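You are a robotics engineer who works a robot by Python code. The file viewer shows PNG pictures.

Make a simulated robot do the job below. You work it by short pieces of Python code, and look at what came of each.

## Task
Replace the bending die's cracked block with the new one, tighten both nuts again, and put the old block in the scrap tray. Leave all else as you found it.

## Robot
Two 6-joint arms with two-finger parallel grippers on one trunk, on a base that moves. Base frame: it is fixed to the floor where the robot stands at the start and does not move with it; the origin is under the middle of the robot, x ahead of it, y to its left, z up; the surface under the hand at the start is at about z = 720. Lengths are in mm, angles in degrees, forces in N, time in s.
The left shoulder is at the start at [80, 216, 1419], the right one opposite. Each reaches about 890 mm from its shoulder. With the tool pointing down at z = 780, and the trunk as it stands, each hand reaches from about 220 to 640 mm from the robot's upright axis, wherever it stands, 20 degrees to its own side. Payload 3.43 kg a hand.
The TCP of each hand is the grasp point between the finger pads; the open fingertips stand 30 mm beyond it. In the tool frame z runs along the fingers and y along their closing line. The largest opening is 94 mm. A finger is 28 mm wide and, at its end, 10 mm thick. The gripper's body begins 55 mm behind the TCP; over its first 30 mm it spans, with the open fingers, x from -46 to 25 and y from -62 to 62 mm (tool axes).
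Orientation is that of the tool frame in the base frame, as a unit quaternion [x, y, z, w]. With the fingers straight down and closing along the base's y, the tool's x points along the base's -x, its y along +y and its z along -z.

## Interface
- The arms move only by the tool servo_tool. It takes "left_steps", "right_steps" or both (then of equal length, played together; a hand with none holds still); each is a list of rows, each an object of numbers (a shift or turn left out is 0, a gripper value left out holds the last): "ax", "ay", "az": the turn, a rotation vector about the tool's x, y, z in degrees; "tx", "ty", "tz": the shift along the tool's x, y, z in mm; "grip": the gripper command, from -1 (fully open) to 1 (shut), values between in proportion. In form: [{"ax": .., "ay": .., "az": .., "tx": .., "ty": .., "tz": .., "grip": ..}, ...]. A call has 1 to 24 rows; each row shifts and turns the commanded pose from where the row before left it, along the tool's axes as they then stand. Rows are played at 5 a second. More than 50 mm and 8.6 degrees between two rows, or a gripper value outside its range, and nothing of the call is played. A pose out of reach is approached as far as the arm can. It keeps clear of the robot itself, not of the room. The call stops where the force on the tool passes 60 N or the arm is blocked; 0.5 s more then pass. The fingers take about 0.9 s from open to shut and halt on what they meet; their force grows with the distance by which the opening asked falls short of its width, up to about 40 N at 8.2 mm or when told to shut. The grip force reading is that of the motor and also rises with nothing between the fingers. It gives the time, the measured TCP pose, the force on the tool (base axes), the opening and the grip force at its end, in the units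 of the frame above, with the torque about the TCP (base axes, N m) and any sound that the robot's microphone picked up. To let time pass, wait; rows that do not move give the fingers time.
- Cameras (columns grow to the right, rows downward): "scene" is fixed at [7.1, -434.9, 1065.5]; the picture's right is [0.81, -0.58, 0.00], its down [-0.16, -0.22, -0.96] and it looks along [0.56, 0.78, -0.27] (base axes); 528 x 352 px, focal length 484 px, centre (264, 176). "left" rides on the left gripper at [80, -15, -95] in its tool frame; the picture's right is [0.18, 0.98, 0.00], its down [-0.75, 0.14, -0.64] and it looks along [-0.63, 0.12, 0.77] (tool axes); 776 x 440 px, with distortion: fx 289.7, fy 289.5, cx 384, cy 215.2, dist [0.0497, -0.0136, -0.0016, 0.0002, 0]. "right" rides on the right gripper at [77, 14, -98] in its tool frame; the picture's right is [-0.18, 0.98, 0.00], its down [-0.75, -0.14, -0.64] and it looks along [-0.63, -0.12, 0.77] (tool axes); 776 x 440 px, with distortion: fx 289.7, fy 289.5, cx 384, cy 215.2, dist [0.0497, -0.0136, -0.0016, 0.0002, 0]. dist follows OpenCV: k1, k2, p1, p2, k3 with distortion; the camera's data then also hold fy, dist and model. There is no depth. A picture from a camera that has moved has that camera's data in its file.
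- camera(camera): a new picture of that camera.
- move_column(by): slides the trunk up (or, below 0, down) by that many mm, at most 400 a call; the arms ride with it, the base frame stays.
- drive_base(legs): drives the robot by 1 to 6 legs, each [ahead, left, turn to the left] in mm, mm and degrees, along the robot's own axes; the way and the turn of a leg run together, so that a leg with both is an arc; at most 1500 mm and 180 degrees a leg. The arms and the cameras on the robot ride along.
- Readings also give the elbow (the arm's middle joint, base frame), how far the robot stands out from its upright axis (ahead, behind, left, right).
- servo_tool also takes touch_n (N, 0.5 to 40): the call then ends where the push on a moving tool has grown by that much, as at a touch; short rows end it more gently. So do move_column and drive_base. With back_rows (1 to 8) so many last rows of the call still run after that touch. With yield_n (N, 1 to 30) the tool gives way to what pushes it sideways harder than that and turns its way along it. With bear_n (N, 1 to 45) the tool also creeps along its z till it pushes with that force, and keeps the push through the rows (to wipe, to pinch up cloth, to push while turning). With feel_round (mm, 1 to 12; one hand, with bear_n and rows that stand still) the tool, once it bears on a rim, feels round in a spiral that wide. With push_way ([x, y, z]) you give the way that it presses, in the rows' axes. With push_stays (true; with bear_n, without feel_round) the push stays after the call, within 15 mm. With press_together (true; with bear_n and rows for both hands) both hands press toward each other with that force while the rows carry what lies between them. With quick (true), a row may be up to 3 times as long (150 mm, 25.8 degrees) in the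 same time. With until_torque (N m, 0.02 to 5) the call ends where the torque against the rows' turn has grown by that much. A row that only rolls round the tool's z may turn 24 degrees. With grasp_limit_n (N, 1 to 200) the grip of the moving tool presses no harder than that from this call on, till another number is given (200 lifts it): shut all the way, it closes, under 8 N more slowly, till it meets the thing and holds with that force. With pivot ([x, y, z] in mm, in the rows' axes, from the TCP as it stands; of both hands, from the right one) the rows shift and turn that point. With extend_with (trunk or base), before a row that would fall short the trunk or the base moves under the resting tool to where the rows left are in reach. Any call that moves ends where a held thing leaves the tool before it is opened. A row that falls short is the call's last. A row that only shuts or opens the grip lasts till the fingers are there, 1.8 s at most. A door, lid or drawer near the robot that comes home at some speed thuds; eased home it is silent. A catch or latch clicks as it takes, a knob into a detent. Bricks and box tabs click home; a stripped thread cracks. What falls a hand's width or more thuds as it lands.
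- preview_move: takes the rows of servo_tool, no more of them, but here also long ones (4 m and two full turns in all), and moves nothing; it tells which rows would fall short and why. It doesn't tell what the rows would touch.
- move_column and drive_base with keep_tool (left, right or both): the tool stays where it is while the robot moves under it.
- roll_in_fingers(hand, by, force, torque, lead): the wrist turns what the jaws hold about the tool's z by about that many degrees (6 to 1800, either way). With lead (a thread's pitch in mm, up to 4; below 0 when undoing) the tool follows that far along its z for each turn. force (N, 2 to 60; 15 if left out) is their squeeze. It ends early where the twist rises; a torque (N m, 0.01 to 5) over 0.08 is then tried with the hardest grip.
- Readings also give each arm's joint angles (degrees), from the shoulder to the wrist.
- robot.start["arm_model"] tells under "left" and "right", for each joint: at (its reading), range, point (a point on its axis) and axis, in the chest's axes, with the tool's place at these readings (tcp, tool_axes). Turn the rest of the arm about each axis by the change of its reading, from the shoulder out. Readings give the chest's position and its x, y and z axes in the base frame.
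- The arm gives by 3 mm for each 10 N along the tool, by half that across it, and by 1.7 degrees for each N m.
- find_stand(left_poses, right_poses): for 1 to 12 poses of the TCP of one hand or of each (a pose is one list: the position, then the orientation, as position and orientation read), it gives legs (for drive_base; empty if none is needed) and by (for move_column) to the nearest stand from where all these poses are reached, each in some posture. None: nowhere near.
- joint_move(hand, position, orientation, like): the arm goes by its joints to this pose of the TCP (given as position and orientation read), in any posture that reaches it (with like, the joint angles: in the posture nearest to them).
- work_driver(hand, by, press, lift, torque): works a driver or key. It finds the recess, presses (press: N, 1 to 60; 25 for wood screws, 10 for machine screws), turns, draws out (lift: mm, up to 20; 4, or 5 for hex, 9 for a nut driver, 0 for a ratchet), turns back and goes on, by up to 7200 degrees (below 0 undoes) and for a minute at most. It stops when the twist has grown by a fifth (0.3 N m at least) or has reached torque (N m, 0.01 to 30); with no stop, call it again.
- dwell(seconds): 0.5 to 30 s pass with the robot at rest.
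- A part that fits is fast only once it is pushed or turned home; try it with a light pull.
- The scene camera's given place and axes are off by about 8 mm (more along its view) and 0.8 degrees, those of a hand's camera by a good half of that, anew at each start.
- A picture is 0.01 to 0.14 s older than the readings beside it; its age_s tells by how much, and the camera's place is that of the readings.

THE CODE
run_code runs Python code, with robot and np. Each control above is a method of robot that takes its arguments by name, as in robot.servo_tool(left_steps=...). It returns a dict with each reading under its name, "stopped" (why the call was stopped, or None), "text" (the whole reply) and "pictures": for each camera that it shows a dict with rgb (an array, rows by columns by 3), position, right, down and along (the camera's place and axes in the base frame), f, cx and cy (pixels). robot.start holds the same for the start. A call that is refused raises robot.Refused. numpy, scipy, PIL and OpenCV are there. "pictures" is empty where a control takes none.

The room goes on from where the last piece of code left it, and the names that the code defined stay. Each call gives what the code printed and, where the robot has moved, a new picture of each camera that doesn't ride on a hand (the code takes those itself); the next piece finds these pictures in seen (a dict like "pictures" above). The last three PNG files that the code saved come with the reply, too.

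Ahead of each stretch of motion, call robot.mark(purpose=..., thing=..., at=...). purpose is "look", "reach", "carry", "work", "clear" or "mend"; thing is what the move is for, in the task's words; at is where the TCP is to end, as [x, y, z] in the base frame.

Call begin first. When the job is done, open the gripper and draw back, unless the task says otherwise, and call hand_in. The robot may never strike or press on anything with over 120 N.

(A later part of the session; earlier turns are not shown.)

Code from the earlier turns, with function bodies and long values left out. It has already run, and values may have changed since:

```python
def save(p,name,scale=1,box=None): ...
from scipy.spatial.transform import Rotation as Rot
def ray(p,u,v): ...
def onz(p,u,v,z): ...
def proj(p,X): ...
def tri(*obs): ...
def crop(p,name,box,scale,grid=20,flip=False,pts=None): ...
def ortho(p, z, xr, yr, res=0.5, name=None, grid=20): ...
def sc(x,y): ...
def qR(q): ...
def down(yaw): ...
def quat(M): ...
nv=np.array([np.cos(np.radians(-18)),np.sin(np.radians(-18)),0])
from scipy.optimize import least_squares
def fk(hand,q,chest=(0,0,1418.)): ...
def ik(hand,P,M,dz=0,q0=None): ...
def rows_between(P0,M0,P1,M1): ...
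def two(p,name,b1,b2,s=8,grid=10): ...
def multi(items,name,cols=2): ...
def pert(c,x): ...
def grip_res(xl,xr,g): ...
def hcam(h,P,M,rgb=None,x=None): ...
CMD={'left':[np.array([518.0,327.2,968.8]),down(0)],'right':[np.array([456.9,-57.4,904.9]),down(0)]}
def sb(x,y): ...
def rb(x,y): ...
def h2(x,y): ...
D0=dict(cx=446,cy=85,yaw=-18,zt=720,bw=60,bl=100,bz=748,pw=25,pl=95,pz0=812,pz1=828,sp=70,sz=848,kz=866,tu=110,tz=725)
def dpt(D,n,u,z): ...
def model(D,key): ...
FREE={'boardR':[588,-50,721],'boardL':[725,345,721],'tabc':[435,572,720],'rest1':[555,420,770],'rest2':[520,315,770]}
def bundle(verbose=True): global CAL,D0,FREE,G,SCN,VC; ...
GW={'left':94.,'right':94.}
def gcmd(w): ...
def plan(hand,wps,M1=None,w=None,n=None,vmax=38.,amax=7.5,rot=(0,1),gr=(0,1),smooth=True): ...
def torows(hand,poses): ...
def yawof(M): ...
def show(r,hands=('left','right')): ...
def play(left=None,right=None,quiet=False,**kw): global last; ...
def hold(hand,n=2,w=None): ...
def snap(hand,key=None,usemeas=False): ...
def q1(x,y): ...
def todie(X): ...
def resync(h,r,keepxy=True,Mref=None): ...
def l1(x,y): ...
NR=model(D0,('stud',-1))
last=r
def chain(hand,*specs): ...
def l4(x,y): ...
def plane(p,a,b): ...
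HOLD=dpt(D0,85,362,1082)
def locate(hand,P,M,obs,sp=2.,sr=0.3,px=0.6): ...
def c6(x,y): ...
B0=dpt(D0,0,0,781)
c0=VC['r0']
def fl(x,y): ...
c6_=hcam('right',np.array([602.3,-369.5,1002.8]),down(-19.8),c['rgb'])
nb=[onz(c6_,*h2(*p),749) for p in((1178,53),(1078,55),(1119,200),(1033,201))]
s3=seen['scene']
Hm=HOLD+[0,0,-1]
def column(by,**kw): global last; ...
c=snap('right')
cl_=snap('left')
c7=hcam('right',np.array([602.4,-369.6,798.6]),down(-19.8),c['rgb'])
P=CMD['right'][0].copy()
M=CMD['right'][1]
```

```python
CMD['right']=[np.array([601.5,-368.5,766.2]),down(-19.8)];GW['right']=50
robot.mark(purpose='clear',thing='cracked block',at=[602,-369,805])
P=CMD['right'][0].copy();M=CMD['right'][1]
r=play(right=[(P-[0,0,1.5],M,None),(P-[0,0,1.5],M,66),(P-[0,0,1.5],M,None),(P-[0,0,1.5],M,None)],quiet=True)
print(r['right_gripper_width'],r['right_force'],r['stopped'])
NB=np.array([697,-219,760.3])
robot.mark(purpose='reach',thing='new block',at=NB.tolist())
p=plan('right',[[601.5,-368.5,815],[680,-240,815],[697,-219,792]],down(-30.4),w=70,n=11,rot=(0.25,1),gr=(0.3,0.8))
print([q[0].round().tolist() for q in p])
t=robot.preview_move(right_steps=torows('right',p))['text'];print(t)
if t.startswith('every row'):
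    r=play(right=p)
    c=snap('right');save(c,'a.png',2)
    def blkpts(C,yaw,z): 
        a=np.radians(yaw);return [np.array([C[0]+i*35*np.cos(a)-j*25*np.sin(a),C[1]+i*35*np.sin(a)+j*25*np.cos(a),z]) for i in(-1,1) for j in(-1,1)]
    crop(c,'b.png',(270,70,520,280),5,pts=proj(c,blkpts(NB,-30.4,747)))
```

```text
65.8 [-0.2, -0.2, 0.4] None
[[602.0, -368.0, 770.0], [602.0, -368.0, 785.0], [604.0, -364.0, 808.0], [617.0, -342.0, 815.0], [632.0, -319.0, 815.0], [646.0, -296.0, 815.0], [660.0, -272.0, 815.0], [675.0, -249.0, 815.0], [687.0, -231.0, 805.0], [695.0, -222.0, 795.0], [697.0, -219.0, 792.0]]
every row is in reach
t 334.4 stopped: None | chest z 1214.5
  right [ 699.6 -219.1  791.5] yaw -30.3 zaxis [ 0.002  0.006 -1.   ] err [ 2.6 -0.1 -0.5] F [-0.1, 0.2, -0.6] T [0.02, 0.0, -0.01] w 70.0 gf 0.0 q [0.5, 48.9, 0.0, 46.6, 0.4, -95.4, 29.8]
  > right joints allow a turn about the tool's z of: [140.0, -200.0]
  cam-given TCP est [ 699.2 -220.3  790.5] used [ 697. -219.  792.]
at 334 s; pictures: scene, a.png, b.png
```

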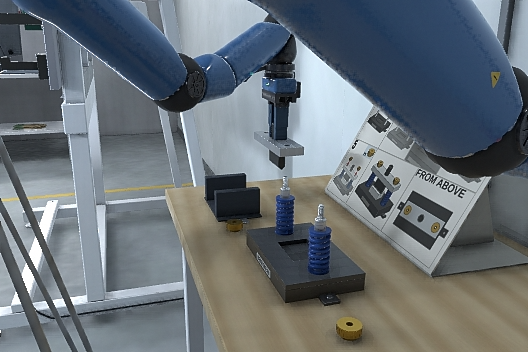

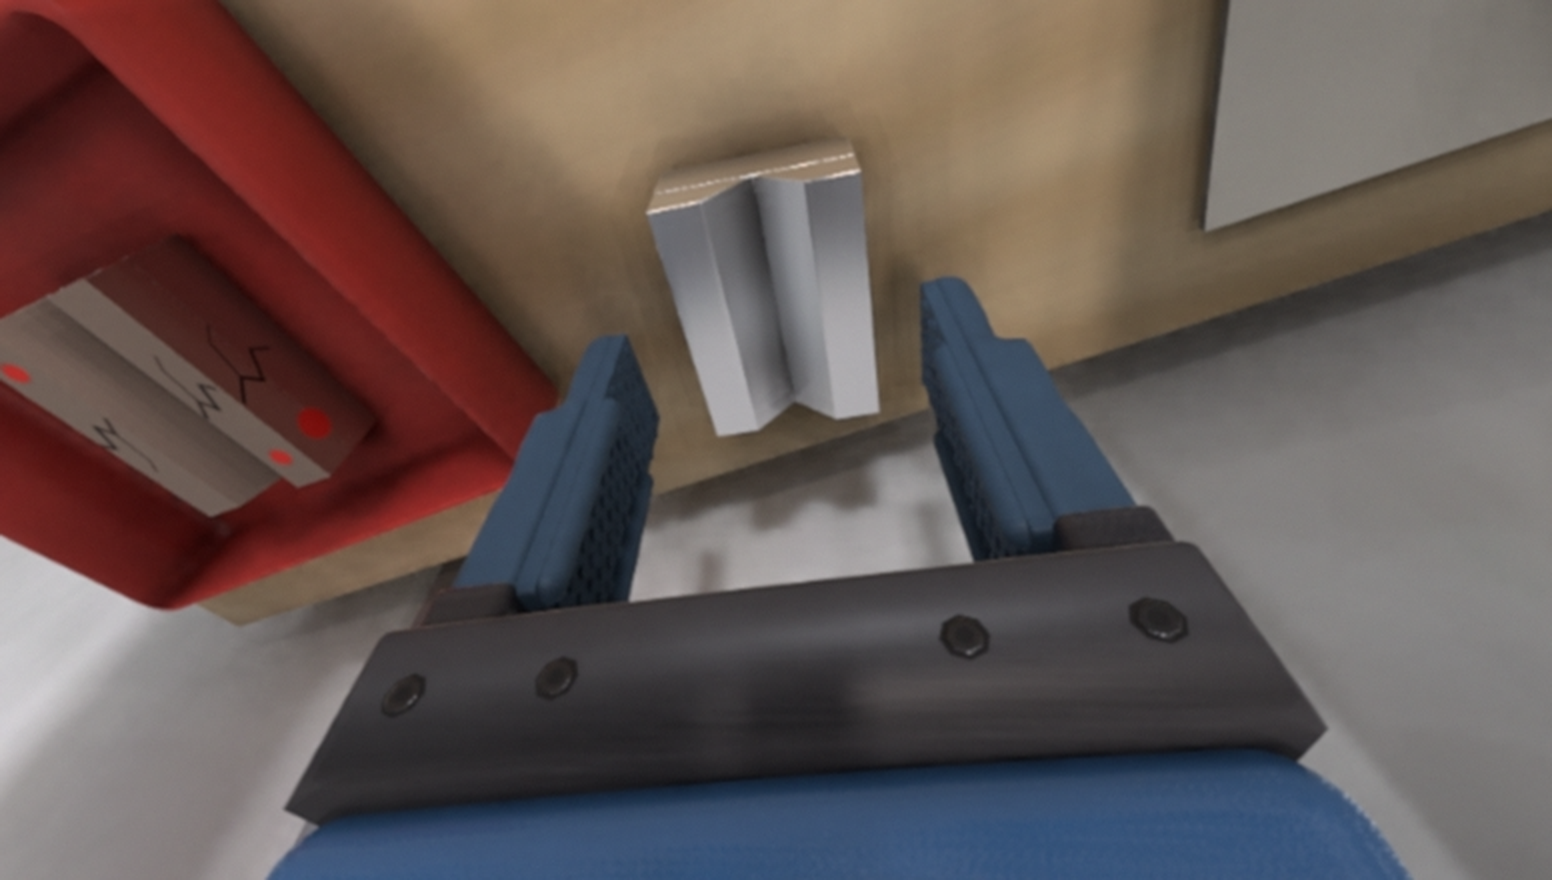

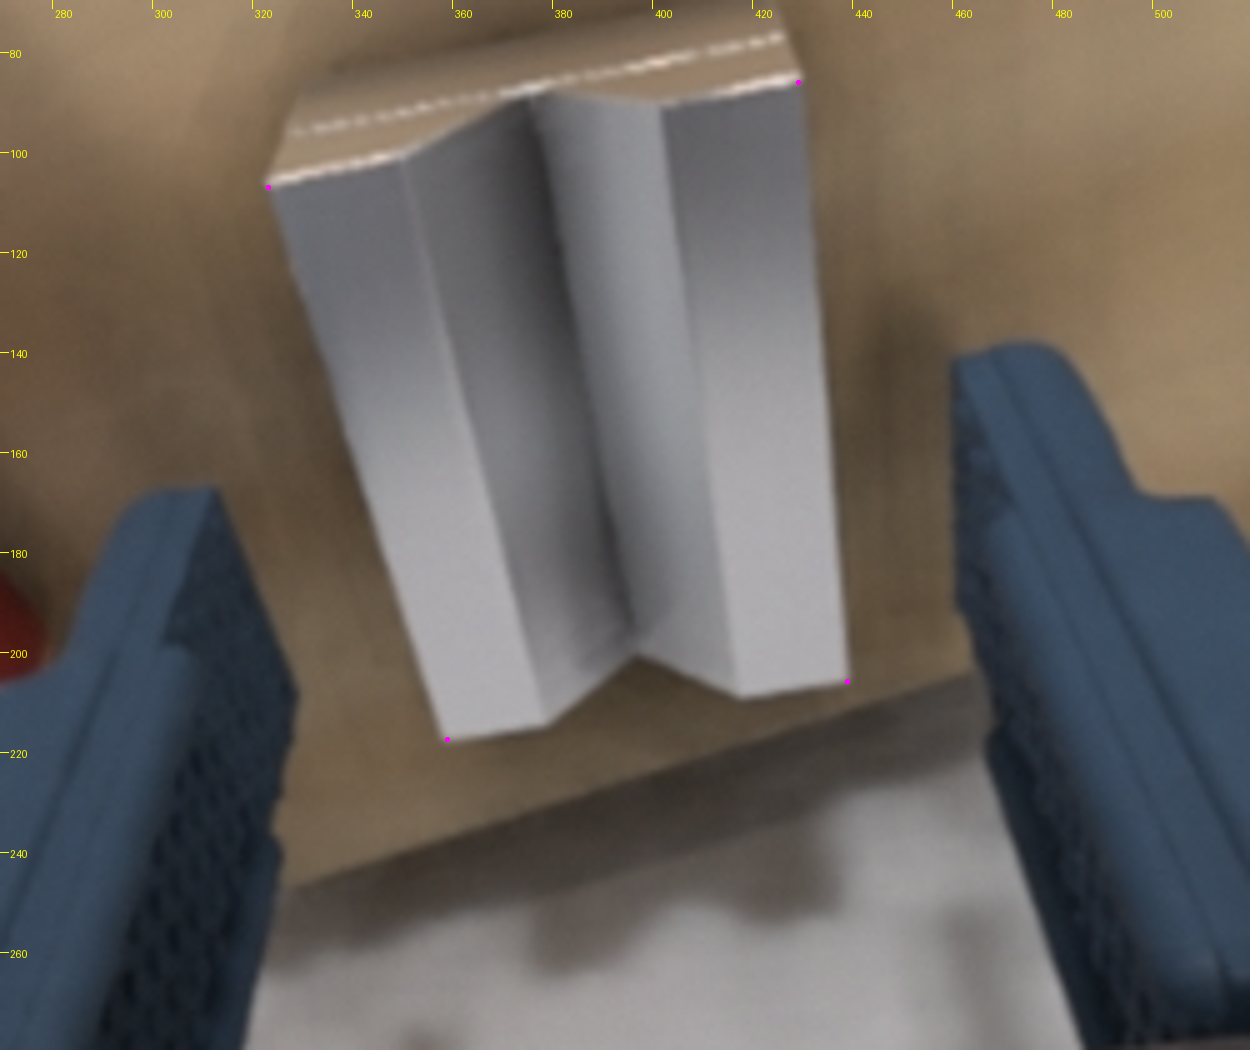

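```python
r=play(right=plan('right',[[696.8,-219,761.3]],w=62,n=4),quiet=True)
r=play(right=hold('right',1,w=0)+hold('right',2))
c=snap('right')
def a5(x,y): return (270+x/5-.5,80+y/5-.5)
oldc=[a5(219,297),a5(849,186),a5(432,881),a5(893,823)]
crop(c,'a.png',(270,80,520,290),5,pts=oldc)
```

```text
t 337.1 stopped: None | chest z 1214.5
  right [ 698.1 -219.2  760.4] yaw -30.4 zaxis [-0.005  0.004 -1.   ] err [ 1.3 -0.2 -0.9] F [2.4, -0.3, -0.1] T [0.15, 0.12, -0.03] w 50.0 gf 39.9 q [0.4, 49.7, 0.0, 39.4, 0.2, -89.3, 30.0]
  > right joints allow a turn about the tool's z of: [140.0, -200.0]
  cam-given TCP est [ 700.9 -218.4  758.8] used [ 696.8 -219.   761.3]
at 337 s; pictures: scene, a.png
```

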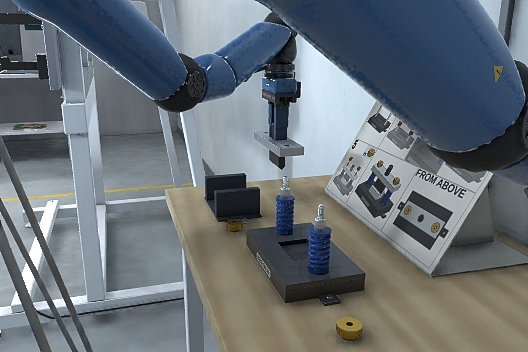

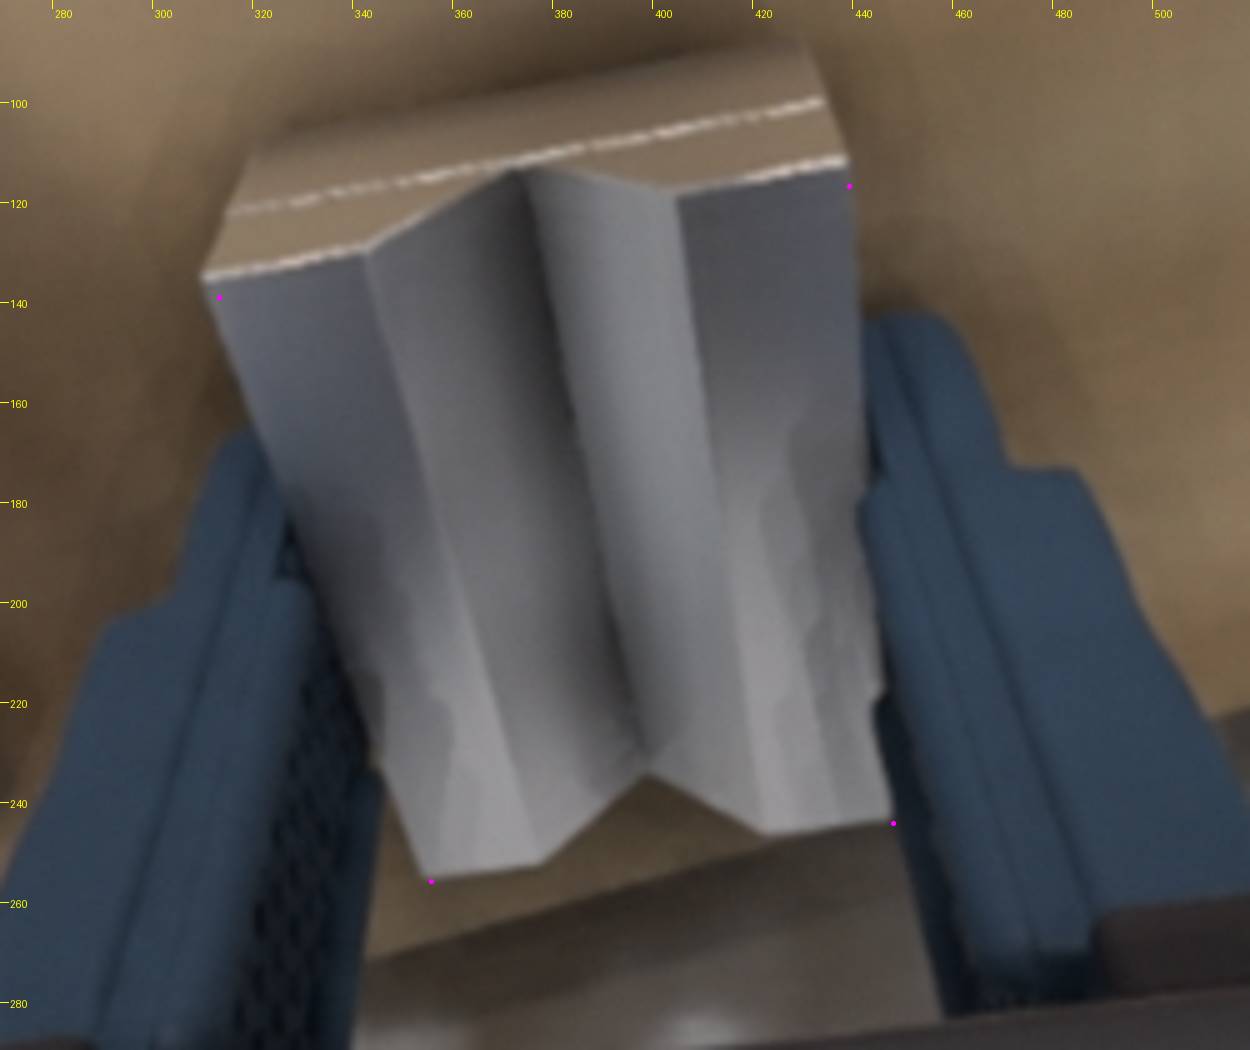

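```python
robot.mark(purpose='carry',thing='new block',at=B0.round(1).tolist())
r=column(205)
cNew=snap('right')
crop(cNew,'a.png',(270,80,520,290),5,pts=oldc)
cl_=snap('left');crop(cl_,'b.png',(130,30,650,260),2)
```

```text
t 340.3 stopped: None | chest z 1418.3
  left [ 645.9  408.5 1079.9] yaw -17.9 zaxis [-0.01   0.002 -1.   ] err [ 1.9 -0.7 -2.1] F [-0.6, 0.3, -8.2] T [0.01, -0.01, -0.01] w 24.7 gf 40.0 q [18.8, 46.7, 0.0, 66.4, -0.3, -113.3, -36.9]
  right [ 697.6 -219.3  963.2] yaw -30.4 zaxis [-0.004 -0.001 -1.   ] err [ 0.8 -0.3 -3.1] F [-0.5, 0.6, -7.0] T [-0.03, -0.02, -0.03] w 50.0 gf 39.7 q [0.4, 49.5, 0.0, 39.8, 0.1, -89.5, 30.0]
  cam-given TCP est [ 699.2 -218.3  963.7] used [ 696.8 -219.   966.3]
  cam-given TCP est [ 645.2  408.5 1080. ] used [ 644.   409.2 1082. ]
at 340 s; pictures: scene, a.png, b.png
```

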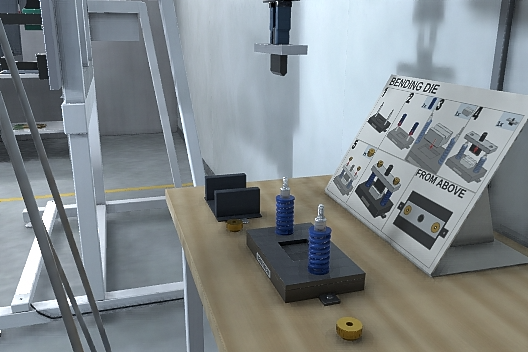

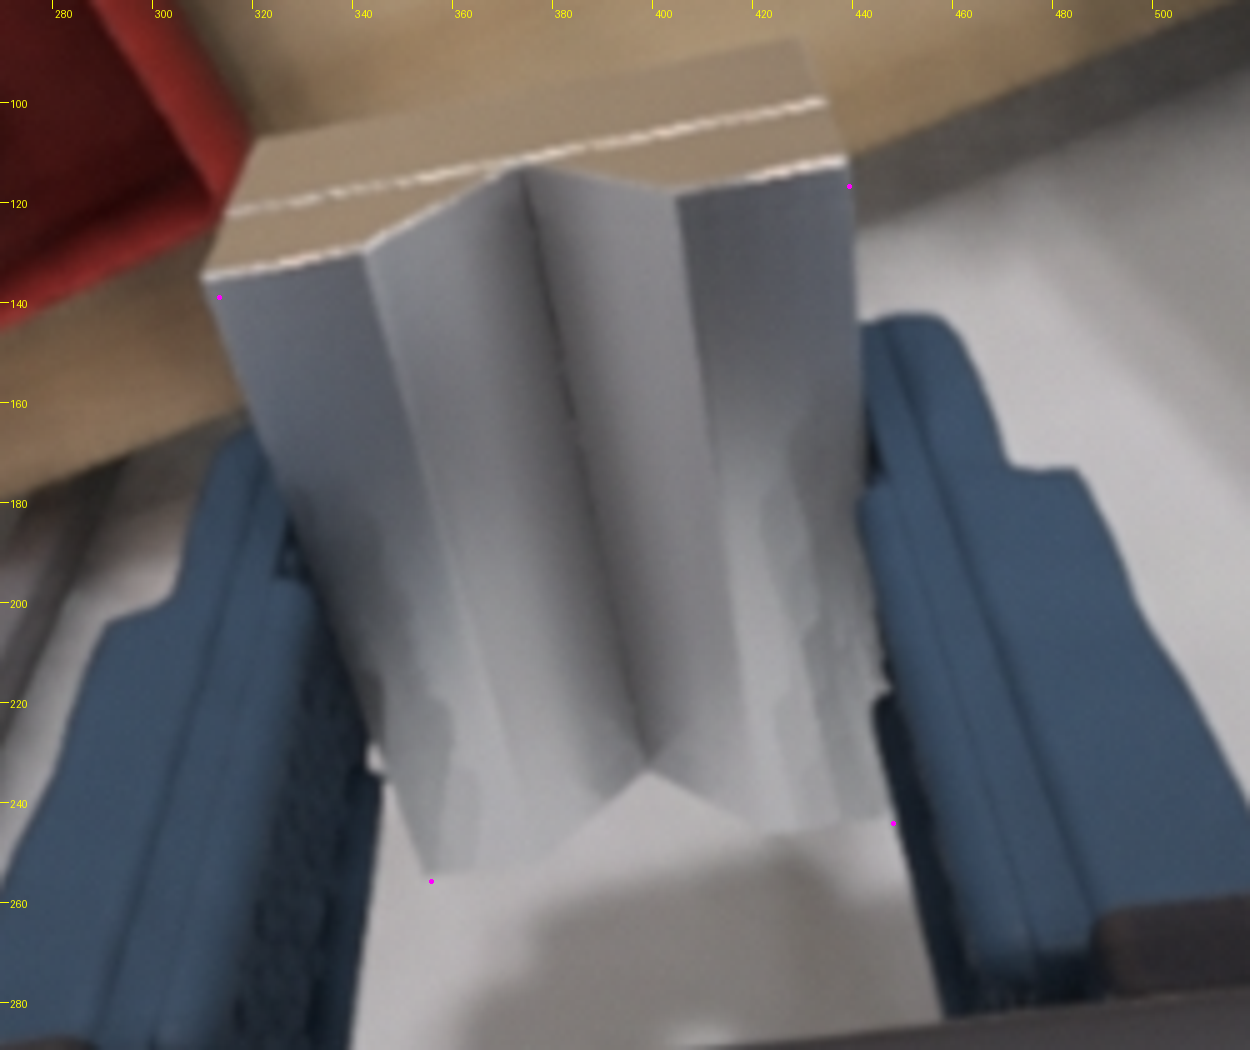

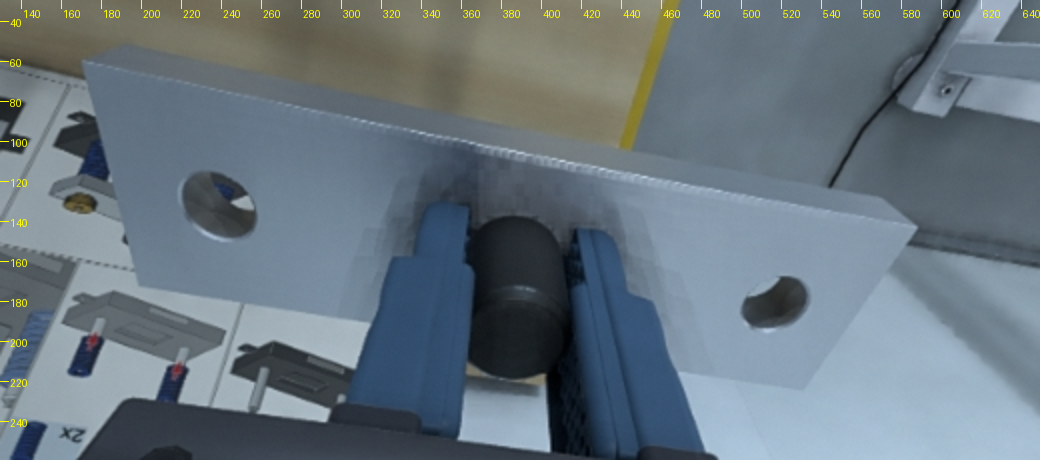

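```python
ct=hcam('right',np.zeros(3),np.eye(3))
def inhand(uv):
    loc=np.array([[35,-25,0],[35,25,0],[-35,-25,0],[-35,25,0],[35,0,12],[-35,0,12]],float)
    def f(x):
        l=loc.copy();l[4:,2]=x[6]
        X=Rot.from_rotvec(x[3:6],degrees=True).apply(l)+x[:3]
        return np.r_[(proj(ct,X)-uv).ravel()/0.5,x[3:6]/0.5,(x[6]-12)/0.5]
    s=least_squares(f,[0,0,13,0,0,0,12]);print(s.x.round(2),s.fun.round(1));return s.x
xo=inhand(oldc+[a5(527,181),a5(650,779)])
xn=inhand([a5(202,279),a5(848,161),a5(425,878),a5(891,817),a5(522,163),a5(648,772)])
d=xn[:3]-xo[:3]
CMD['right'][0]=np.array([698.,-218.9,965.6])
B1=B0-down(72)@np.array([xn[0],0,d[2]]);print(B0,B1,todie(B1))
p=plan('right',[dpt(D0,150,-200,935),dpt(D0,15,-120,915),B1+[0,0,130],B1+[0,0,50]],down(72),n=24,rot=(0,0.78))
for q in p[::2]: print(todie(q[0]),round(yawof(q[1])),ik('right',q[0],q[1])[0][5])
print(robot.preview_move(right_steps=torows('right',p))['text'],max(abs(x['az']) for x in torows('right',p)))
```

```text
[-1.650e+00  1.000e-02  1.444e+01 -9.000e-02 -2.900e-01  1.800e-01
  1.194e+01] [-0.8  0.2  0.4 -0.9  0.2  0.2 -1.3  0.3  0.6  1.1  0.8 -0.9 -0.2 -0.6
  0.4 -0.1]
[ 0.63 -0.09 13.07  0.02 -0.25  0.15 11.9 ] [-0.1  0.1  0.4 -0.1  0.3 -0.2 -0.4  0.3 -0.5  0.2  0.2 -0.4  0.  -0.5
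  0.3 -0.2]
[451.51812301  91.07095286 781.        ] [451.71355932  91.67244396 779.62266934] [0.000e+00 6.000e-01 7.796e+02]
[ 327.7 -218.6  965.2] -30 -89.5
[ 308.7 -216.6  962. ] -23 -93.5
[ 270.7 -212.6  955.5] -11 -98.9
[ 216.  -206.9  946.2] 4 -103.6
[ 159.4 -198.4  936.7] 18 -106.5
[ 107.2 -174.6  928.7] 33 -107.4
[  57.5 -145.2  921.3] 47 -107.4
[  17.  -105.7  914.9] 61 -106.3
[  6.2 -48.9 911.8] 70 -103.8
[ 4.000e-01 -2.300e+00  8.898e+02] 72 -97.3
[0.000e+00 6.000e-01 8.514e+02] 72 -90.0
[0.00e+00 6.00e-01 8.32e+02] 72 -86.2
every row is in reach 7.29344729344732
at 340 s; pictures: scene
```

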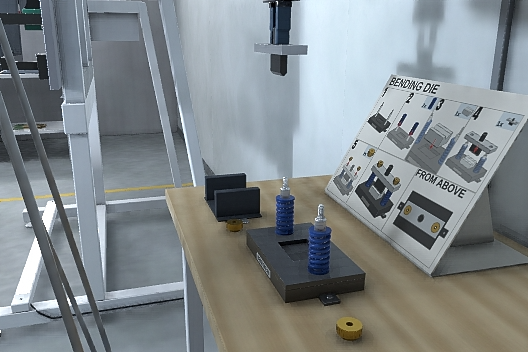

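```python
r=play(right=p)
c=snap('right');save(c,'a.png',2)
PK=[dpt(D0,a*25,b*35,745) for a in(-1,1) for b in(-1,1)]
cc=hcam('right',CMD['right'][0]-[0,0,2],down(72),c['rgb'])
crop(c,'b.png',(270,10,520,250),5,pts=proj(cc,PK+[NR,model(D0,('bt',1,1))]))
```

```text
t 345.4 stopped: None | chest z 1417.8
  right [451.7  92.3 829.3] yaw 71.6 zaxis [-0.001  0.004 -1.   ] err [-0.   0.6 -0.3] F [-0.4, 0.2, -7.9] T [0.0, 0.01, -0.01] w 50.0 gf 40.3 q [-39.6, 21.3, 0.0, 64.8, 0.1, -85.8, -32.0]
  > right joints allow a turn about the tool's z of: [200.0, -140.0]
  cam-given TCP est [452.1  92.7 829.4] used [451.7  91.7 829.6]
at 345 s; pictures: scene, a.png, b.png
```

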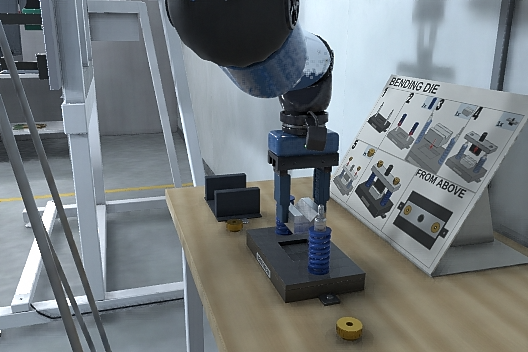

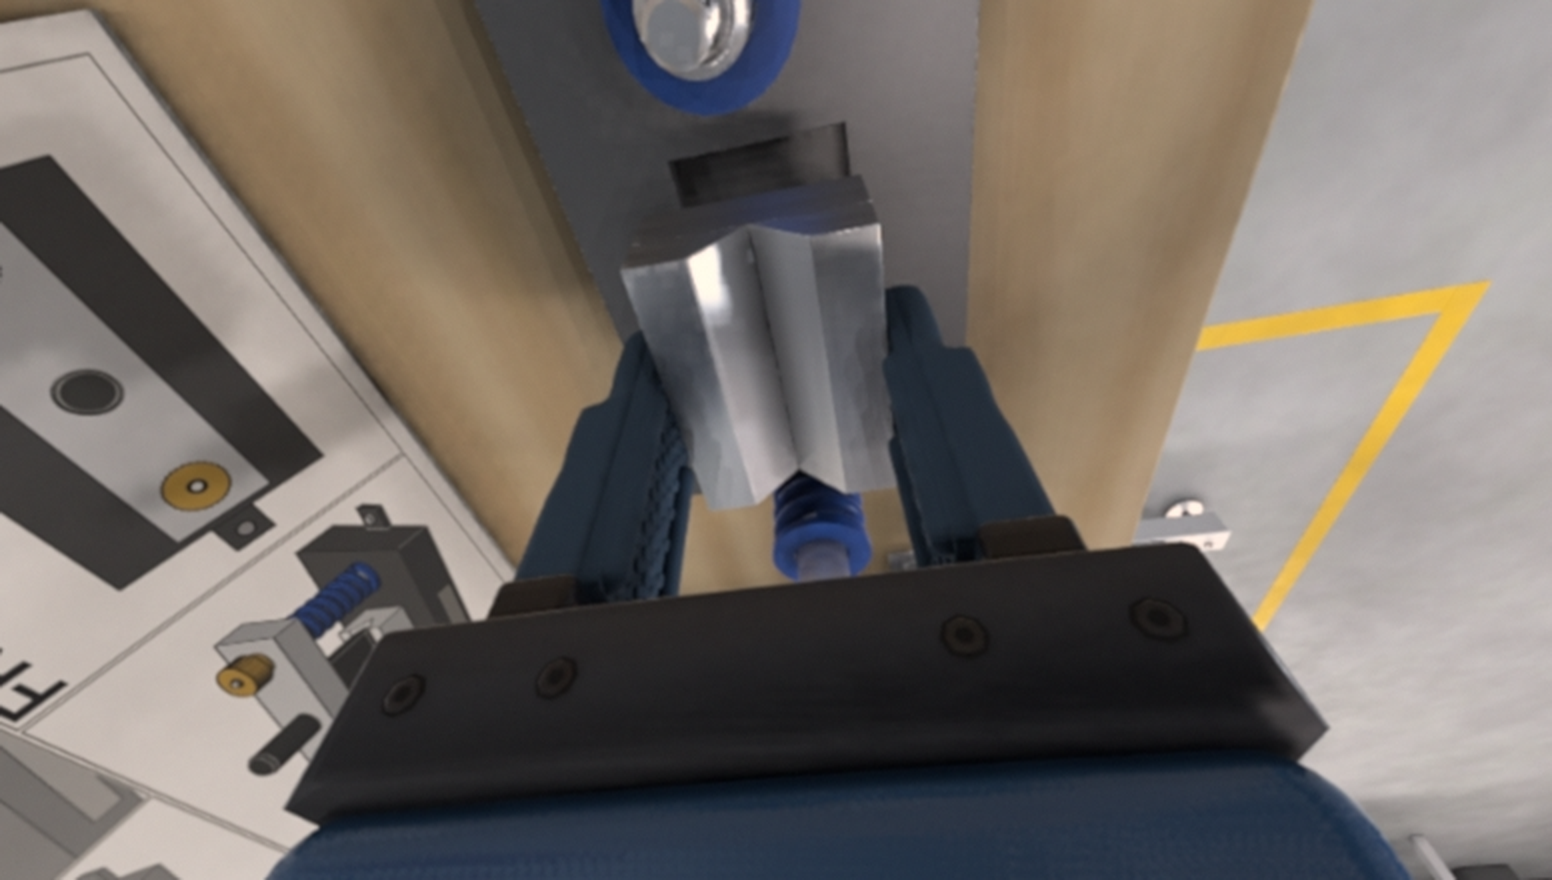

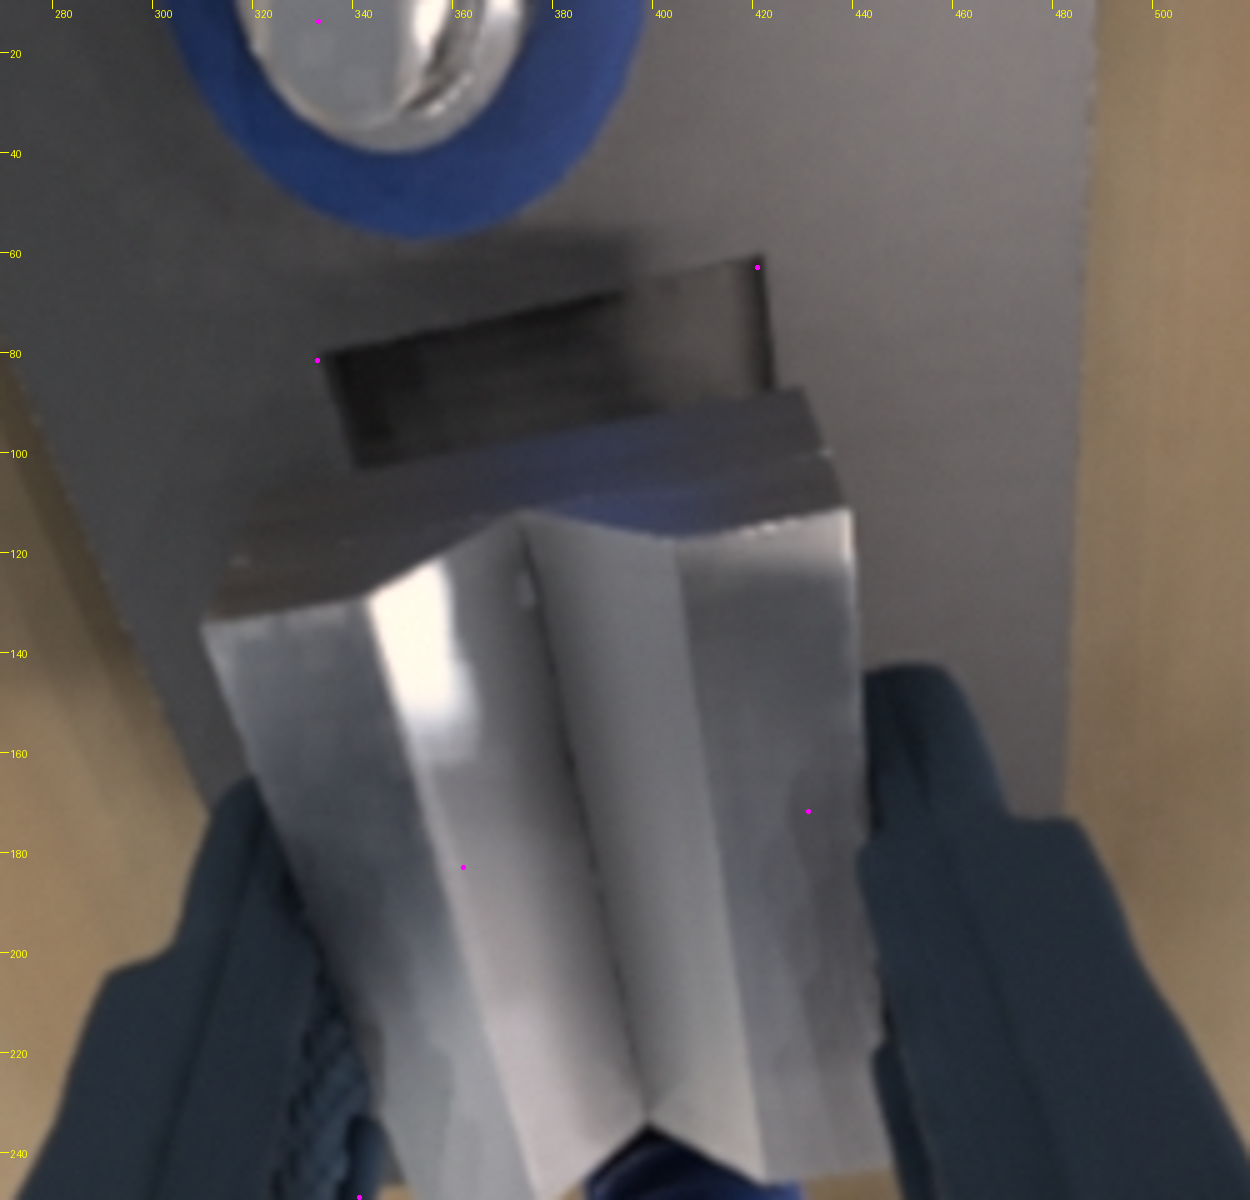

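```python
def b5(x,y): return (270+x/5-.5,10+y/5-.5)
for h in (82.5,84,85.5):
    a=onz(ct,*b5(319,355),h);b=onz(ct,*b5(765,254),h)
    print(h,a.round(2),b.round(2),'mid',((a+b)/2).round(2),'w',np.linalg.norm(a-b).round(2),'yaw',np.degrees(np.arctan2(b[0]-a[0],b[1]-a[1])).round(2))
    print('  base edges',[onz(ct,*p_,h).round(1) for p_ in (b5(1098,20),b5(1063,800),b5(15,370),b5(208,805))])
print('old at grasp: pocket corner',onz(ct,*a5(816,76),36.2+1).round(2),' lifted',onz(ct,*a5(285,103),55).round(2))
ob=[(NR,h2(664,33)),(FREE['boardR'],h2(95,9)),(dpt(D0,25.5,-35.5,745),b5(319,355)),(dpt(D0,-25.5,-35.5,745),b5(765,254))]
Pt,Mt=locate('right',CMD['right'][0],CMD['right'][1],ob);print(Pt,todie(Pt),yawof(Mt))
print('block centre in die',todie(Pt+Mt@xn[:3]))
```

```text
82.5 [ 36.13 -24.64  82.5 ] [36.86 25.93 82.5 ] mid [36.49  0.64 82.5 ] w 50.57 yaw 0.82
  base edges [array([50.8, 60. , 82.5]), array([-39.2,  60. ,  82.5]), array([ 40.7, -59. ,  82.5]), array([-17.4, -57.6,  82.5])]
84 [ 35.77 -24.95  84.  ] [36.49 26.05 84.  ] mid [36.13  0.55 84.  ] w 51.01 yaw 0.82
  base edges [array([50.6, 60.4, 84. ]), array([-40.2,  60.4,  84. ]), array([ 40.4, -59.6,  84. ]), array([-18.3, -58.2,  84. ])]
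85.5 [ 35.4  -25.27  85.5 ] [36.13 26.16 85.5 ] mid [35.77  0.45 85.5 ] w 51.44 yaw 0.82
  base edges [array([50.3, 60.8, 85.5]), array([-41.2,  60.8,  85.5]), array([ 40. , -60.2,  85.5]), array([-19.1, -58.8,  85.5])]
old at grasp: pocket corner [33.68 25.48 37.2 ]  lifted [ 34.78 -24.93  55.  ]
shift [-0.05 -0.36 -0.44  0.05 -0.47 -0.5 ] sd [0.21 0.1  0.56 0.1  0.11 0.1 ] res [ 0.4 -0.2 -0.  -0.1 -0.4 -0.3 -0.5  0.9]
[451.66404724  91.30983749 829.18757802] [1.000e-01 3.000e-01 8.292e+02] 71.49913789448287
block centre in die [ 3.000e-01 -3.000e-01  8.161e+02]
at 345 s; pictures: none, as the robot has not moved
```

```python
CMD['right'][1]=down(71.4)
P=CMD['right'][0]-0.9*nv+[0,0,-35]
r=play(right=plan('right',[P],down(72.05),n=4))
c=snap('right');crop(c,'a.png',(300,70,460,150),10,grid=10)
crop(robot.camera(camera='scene')['pictures']['scene'],'b.png',(260,205,340,275),12,grid=10)
```

```text
t 346.6 stopped: None | chest z 1417.8
  right [450.9  93.6 794.8] yaw 72.8 zaxis [-0.003  0.    -1.   ] err [0.  1.6 0.2] F [-0.8, 0.3, -7.0] T [0.03, -0.04, 0.02] w 50.0 gf 40.1 q [-39.7, 23.3, 0.0, 55.5, 0.2, -78.7, -33.1]
  > right joints allow a turn about the tool's z of: [200.0, -140.0]
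  cam-given TCP est [453.9  93.  794.5] used [450.9  92.  794.6]
at 347 s; pictures: scene, a.png, b.png
```

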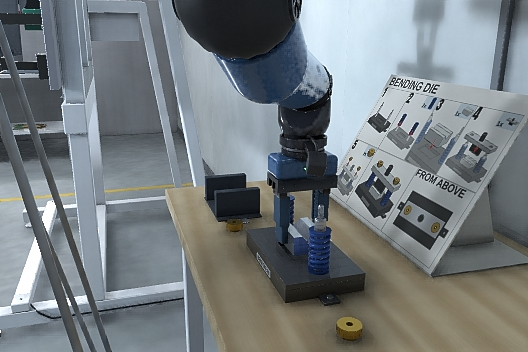

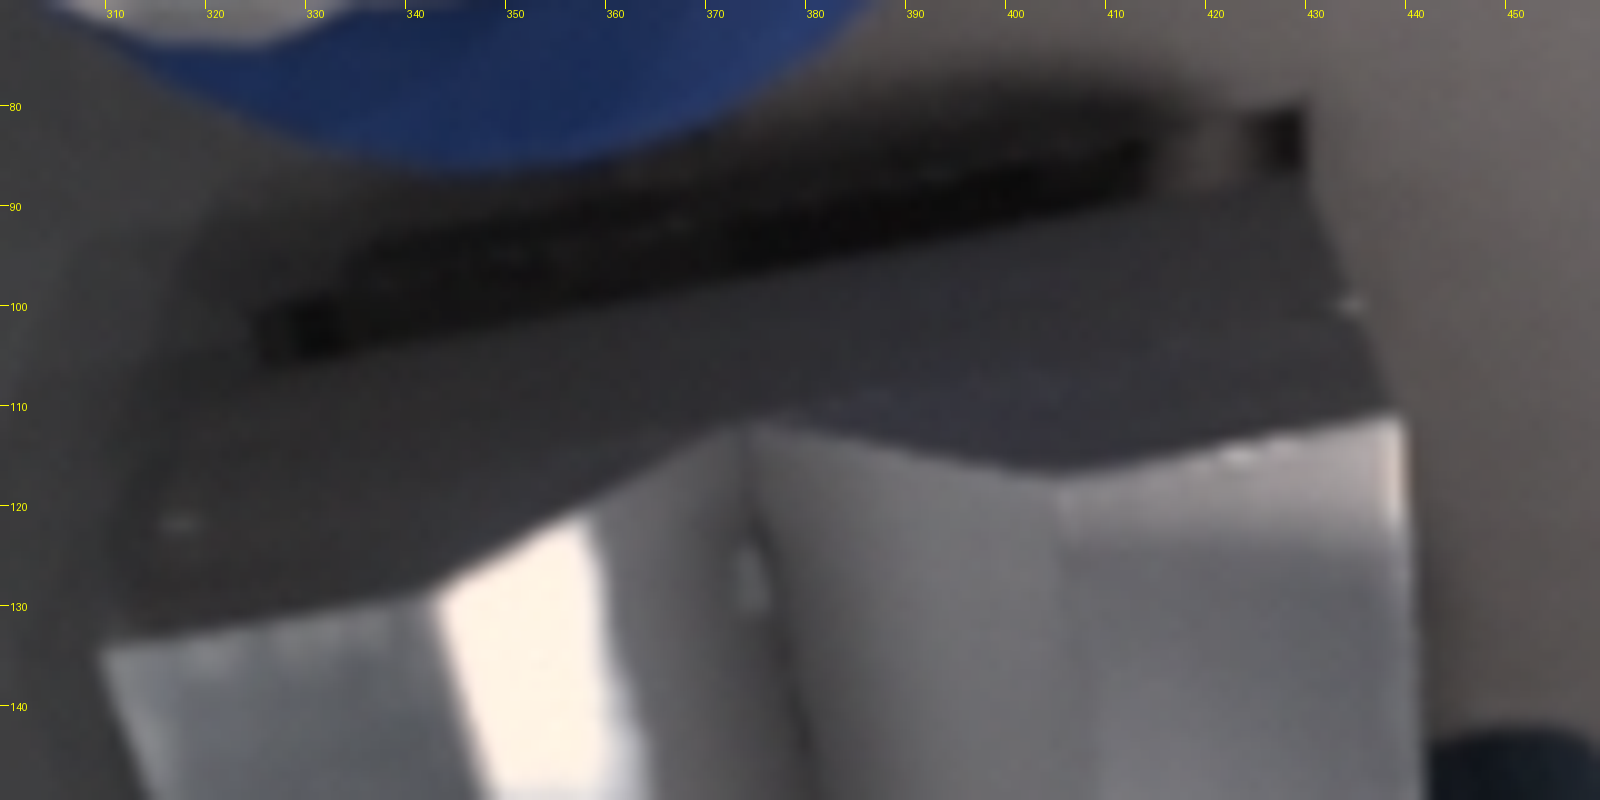

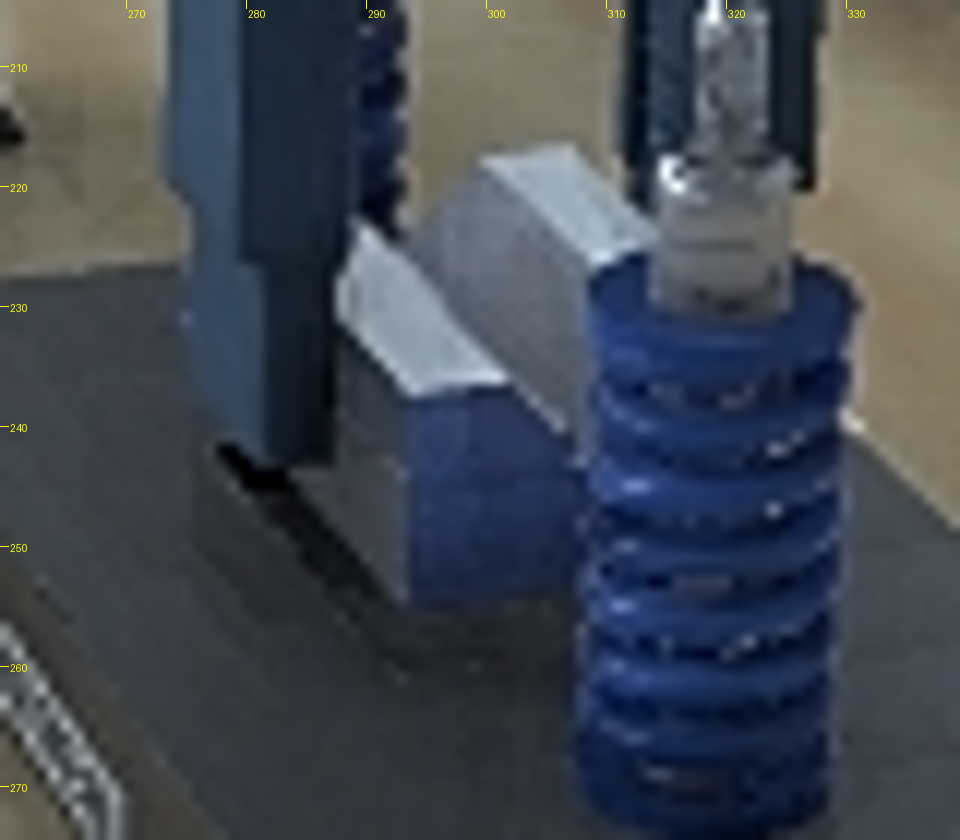

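```python
def gam(p,g=0.5):
    d=dict(p);d['rgb']=(255*(p['rgb']/255.)**g).astype(np.uint8);return d
def t10(x,y): return (300+x/10-.5,70+y/10-.5)
h=49.5
a=onz(ct,*t10(250,318),h);b=onz(ct,*t10(1308,100),h)
print(a.round(2),b.round(2),(a+b)/2,np.degrees(np.arctan2(b[0]-a[0],b[1]-a[1])))
print('block bottom corner',onz(ct,*t10(1308,180),41.1).round(2),onz(ct,*a5(257,140),41.1).round(2),onz(ct,*a5(803,38),41.1).round(2))
o=ortho(gam(hcam('right',np.zeros(3),down(0),c['rgb']),0.55),-h,(-60,60),(-75,75),0.1,'a.png',grid=10)
print(r['right_joint angles'])
```

```text
[ 36.06 -24.67  49.5 ] [36.3  26.13 49.5 ] [36.17970905  0.72680027 49.5       ] 0.27752570523340936
block bottom corner [35.56 25.06 41.1 ] [ 36.24 -25.01  41.1 ] [35.75 24.99 41.1 ]
[-39.7, 23.3, 0.0, 55.5, 0.2, -78.7, -33.1]
at 347 s; pictures: a.png
```

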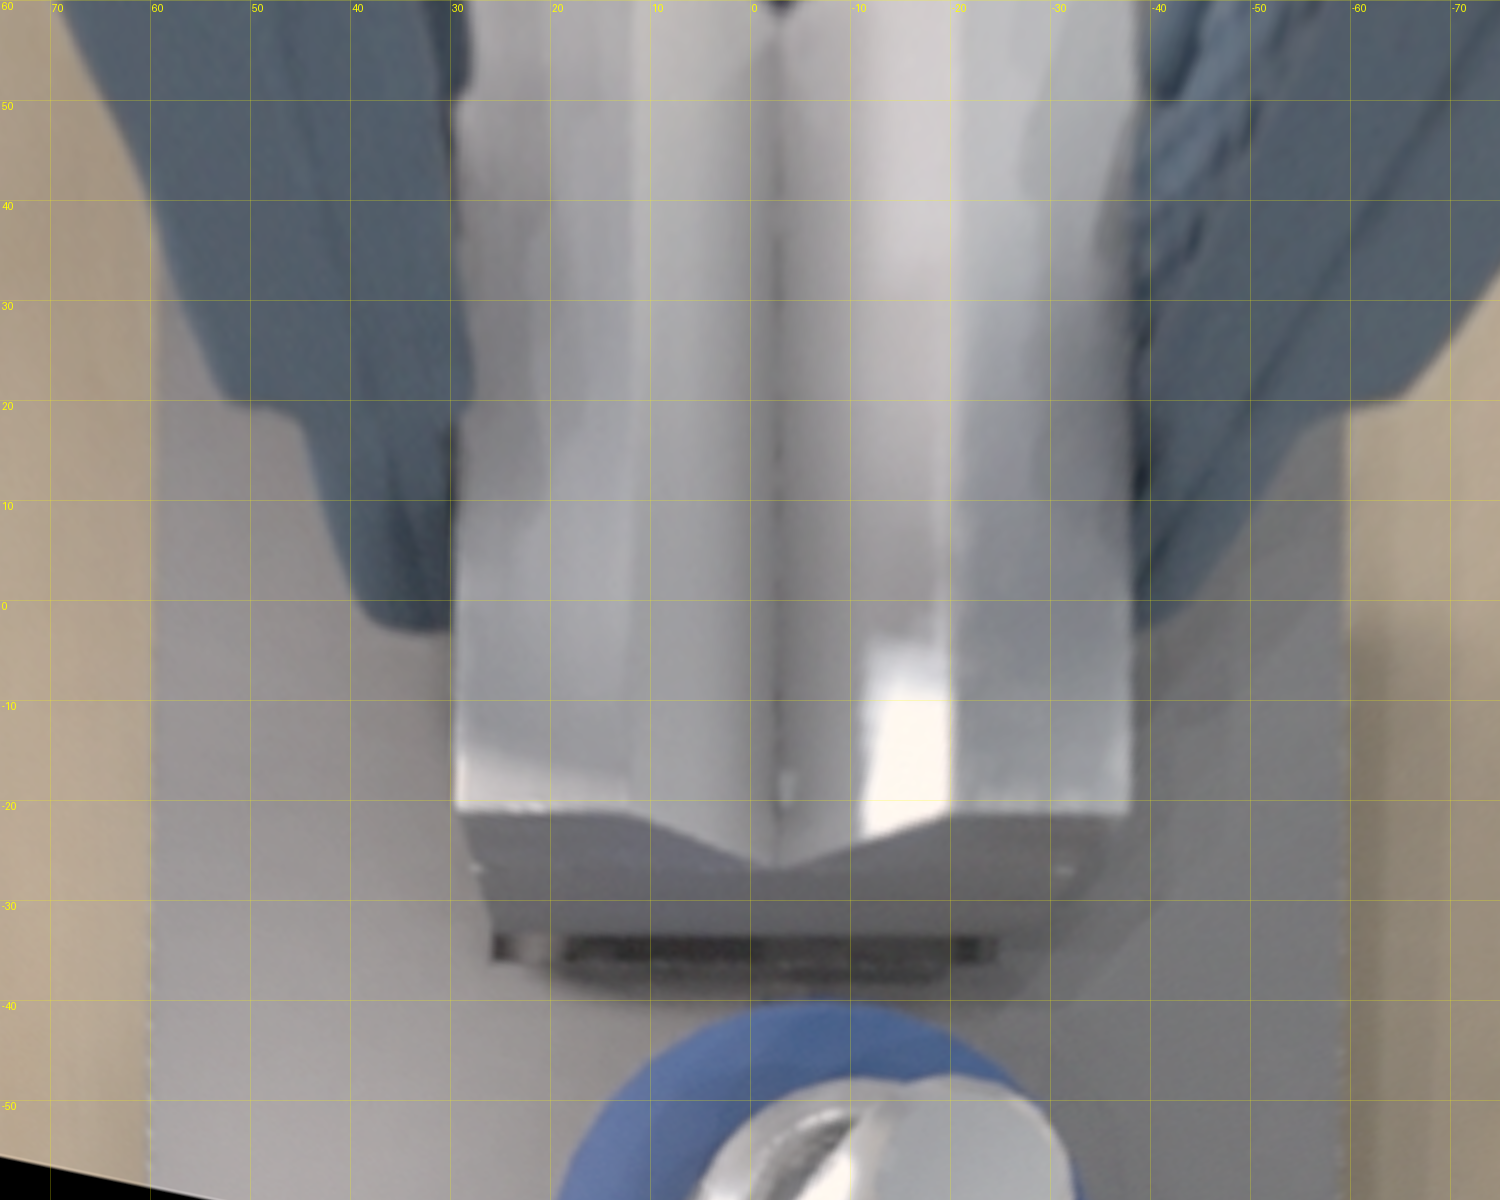

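```python
P=CMD['right'][0]-0.3*nv;M=down(71.55);z0=P[2]
r=play(right=[(P-[0,0,d],M,None) for d in (2,4,6,7.5,9,10.5,12,13.5,15,16.5,18,19.5)],touch_n=6)
c=snap('right',usemeas=True);crop(gam(c,0.6),'a.png',(300,70,460,150),10,grid=10)
crop(robot.camera(camera='scene')['pictures']['scene'],'b.png',(260,205,340,275),12,grid=10)
```

```text
t 349.6 stopped: stopped in row 12 (right hand): the force on the tool changed by as much as was asked; the commanded pose now lies on the row's line, as far along as the tool got | chest z 1417.8
  right [450.3  93.7 778.8] yaw 72.2 zaxis [-0.004 -0.001 -1.   ] err [0. 0. 0.] F [1.9, 0.1, -5.4] T [-0.05, -0.05, -0.03] w 50.0 gf 39.7 q [-39.7, 24.5, 0.0, 50.5, 0.1, -75.1, -32.5]
  > right joints allow a turn about the tool's z of: [200.0, -140.0]
  > stopped in row 12 (right hand): the force on the tool changed by as much as was asked; the commanded pose now lies on the row's line, as far along as the tool got
  cam-given TCP est [451.8  92.5 779.7] used [450.3  93.7 778.8]
at 350 s; pictures: scene, a.png, b.png
```

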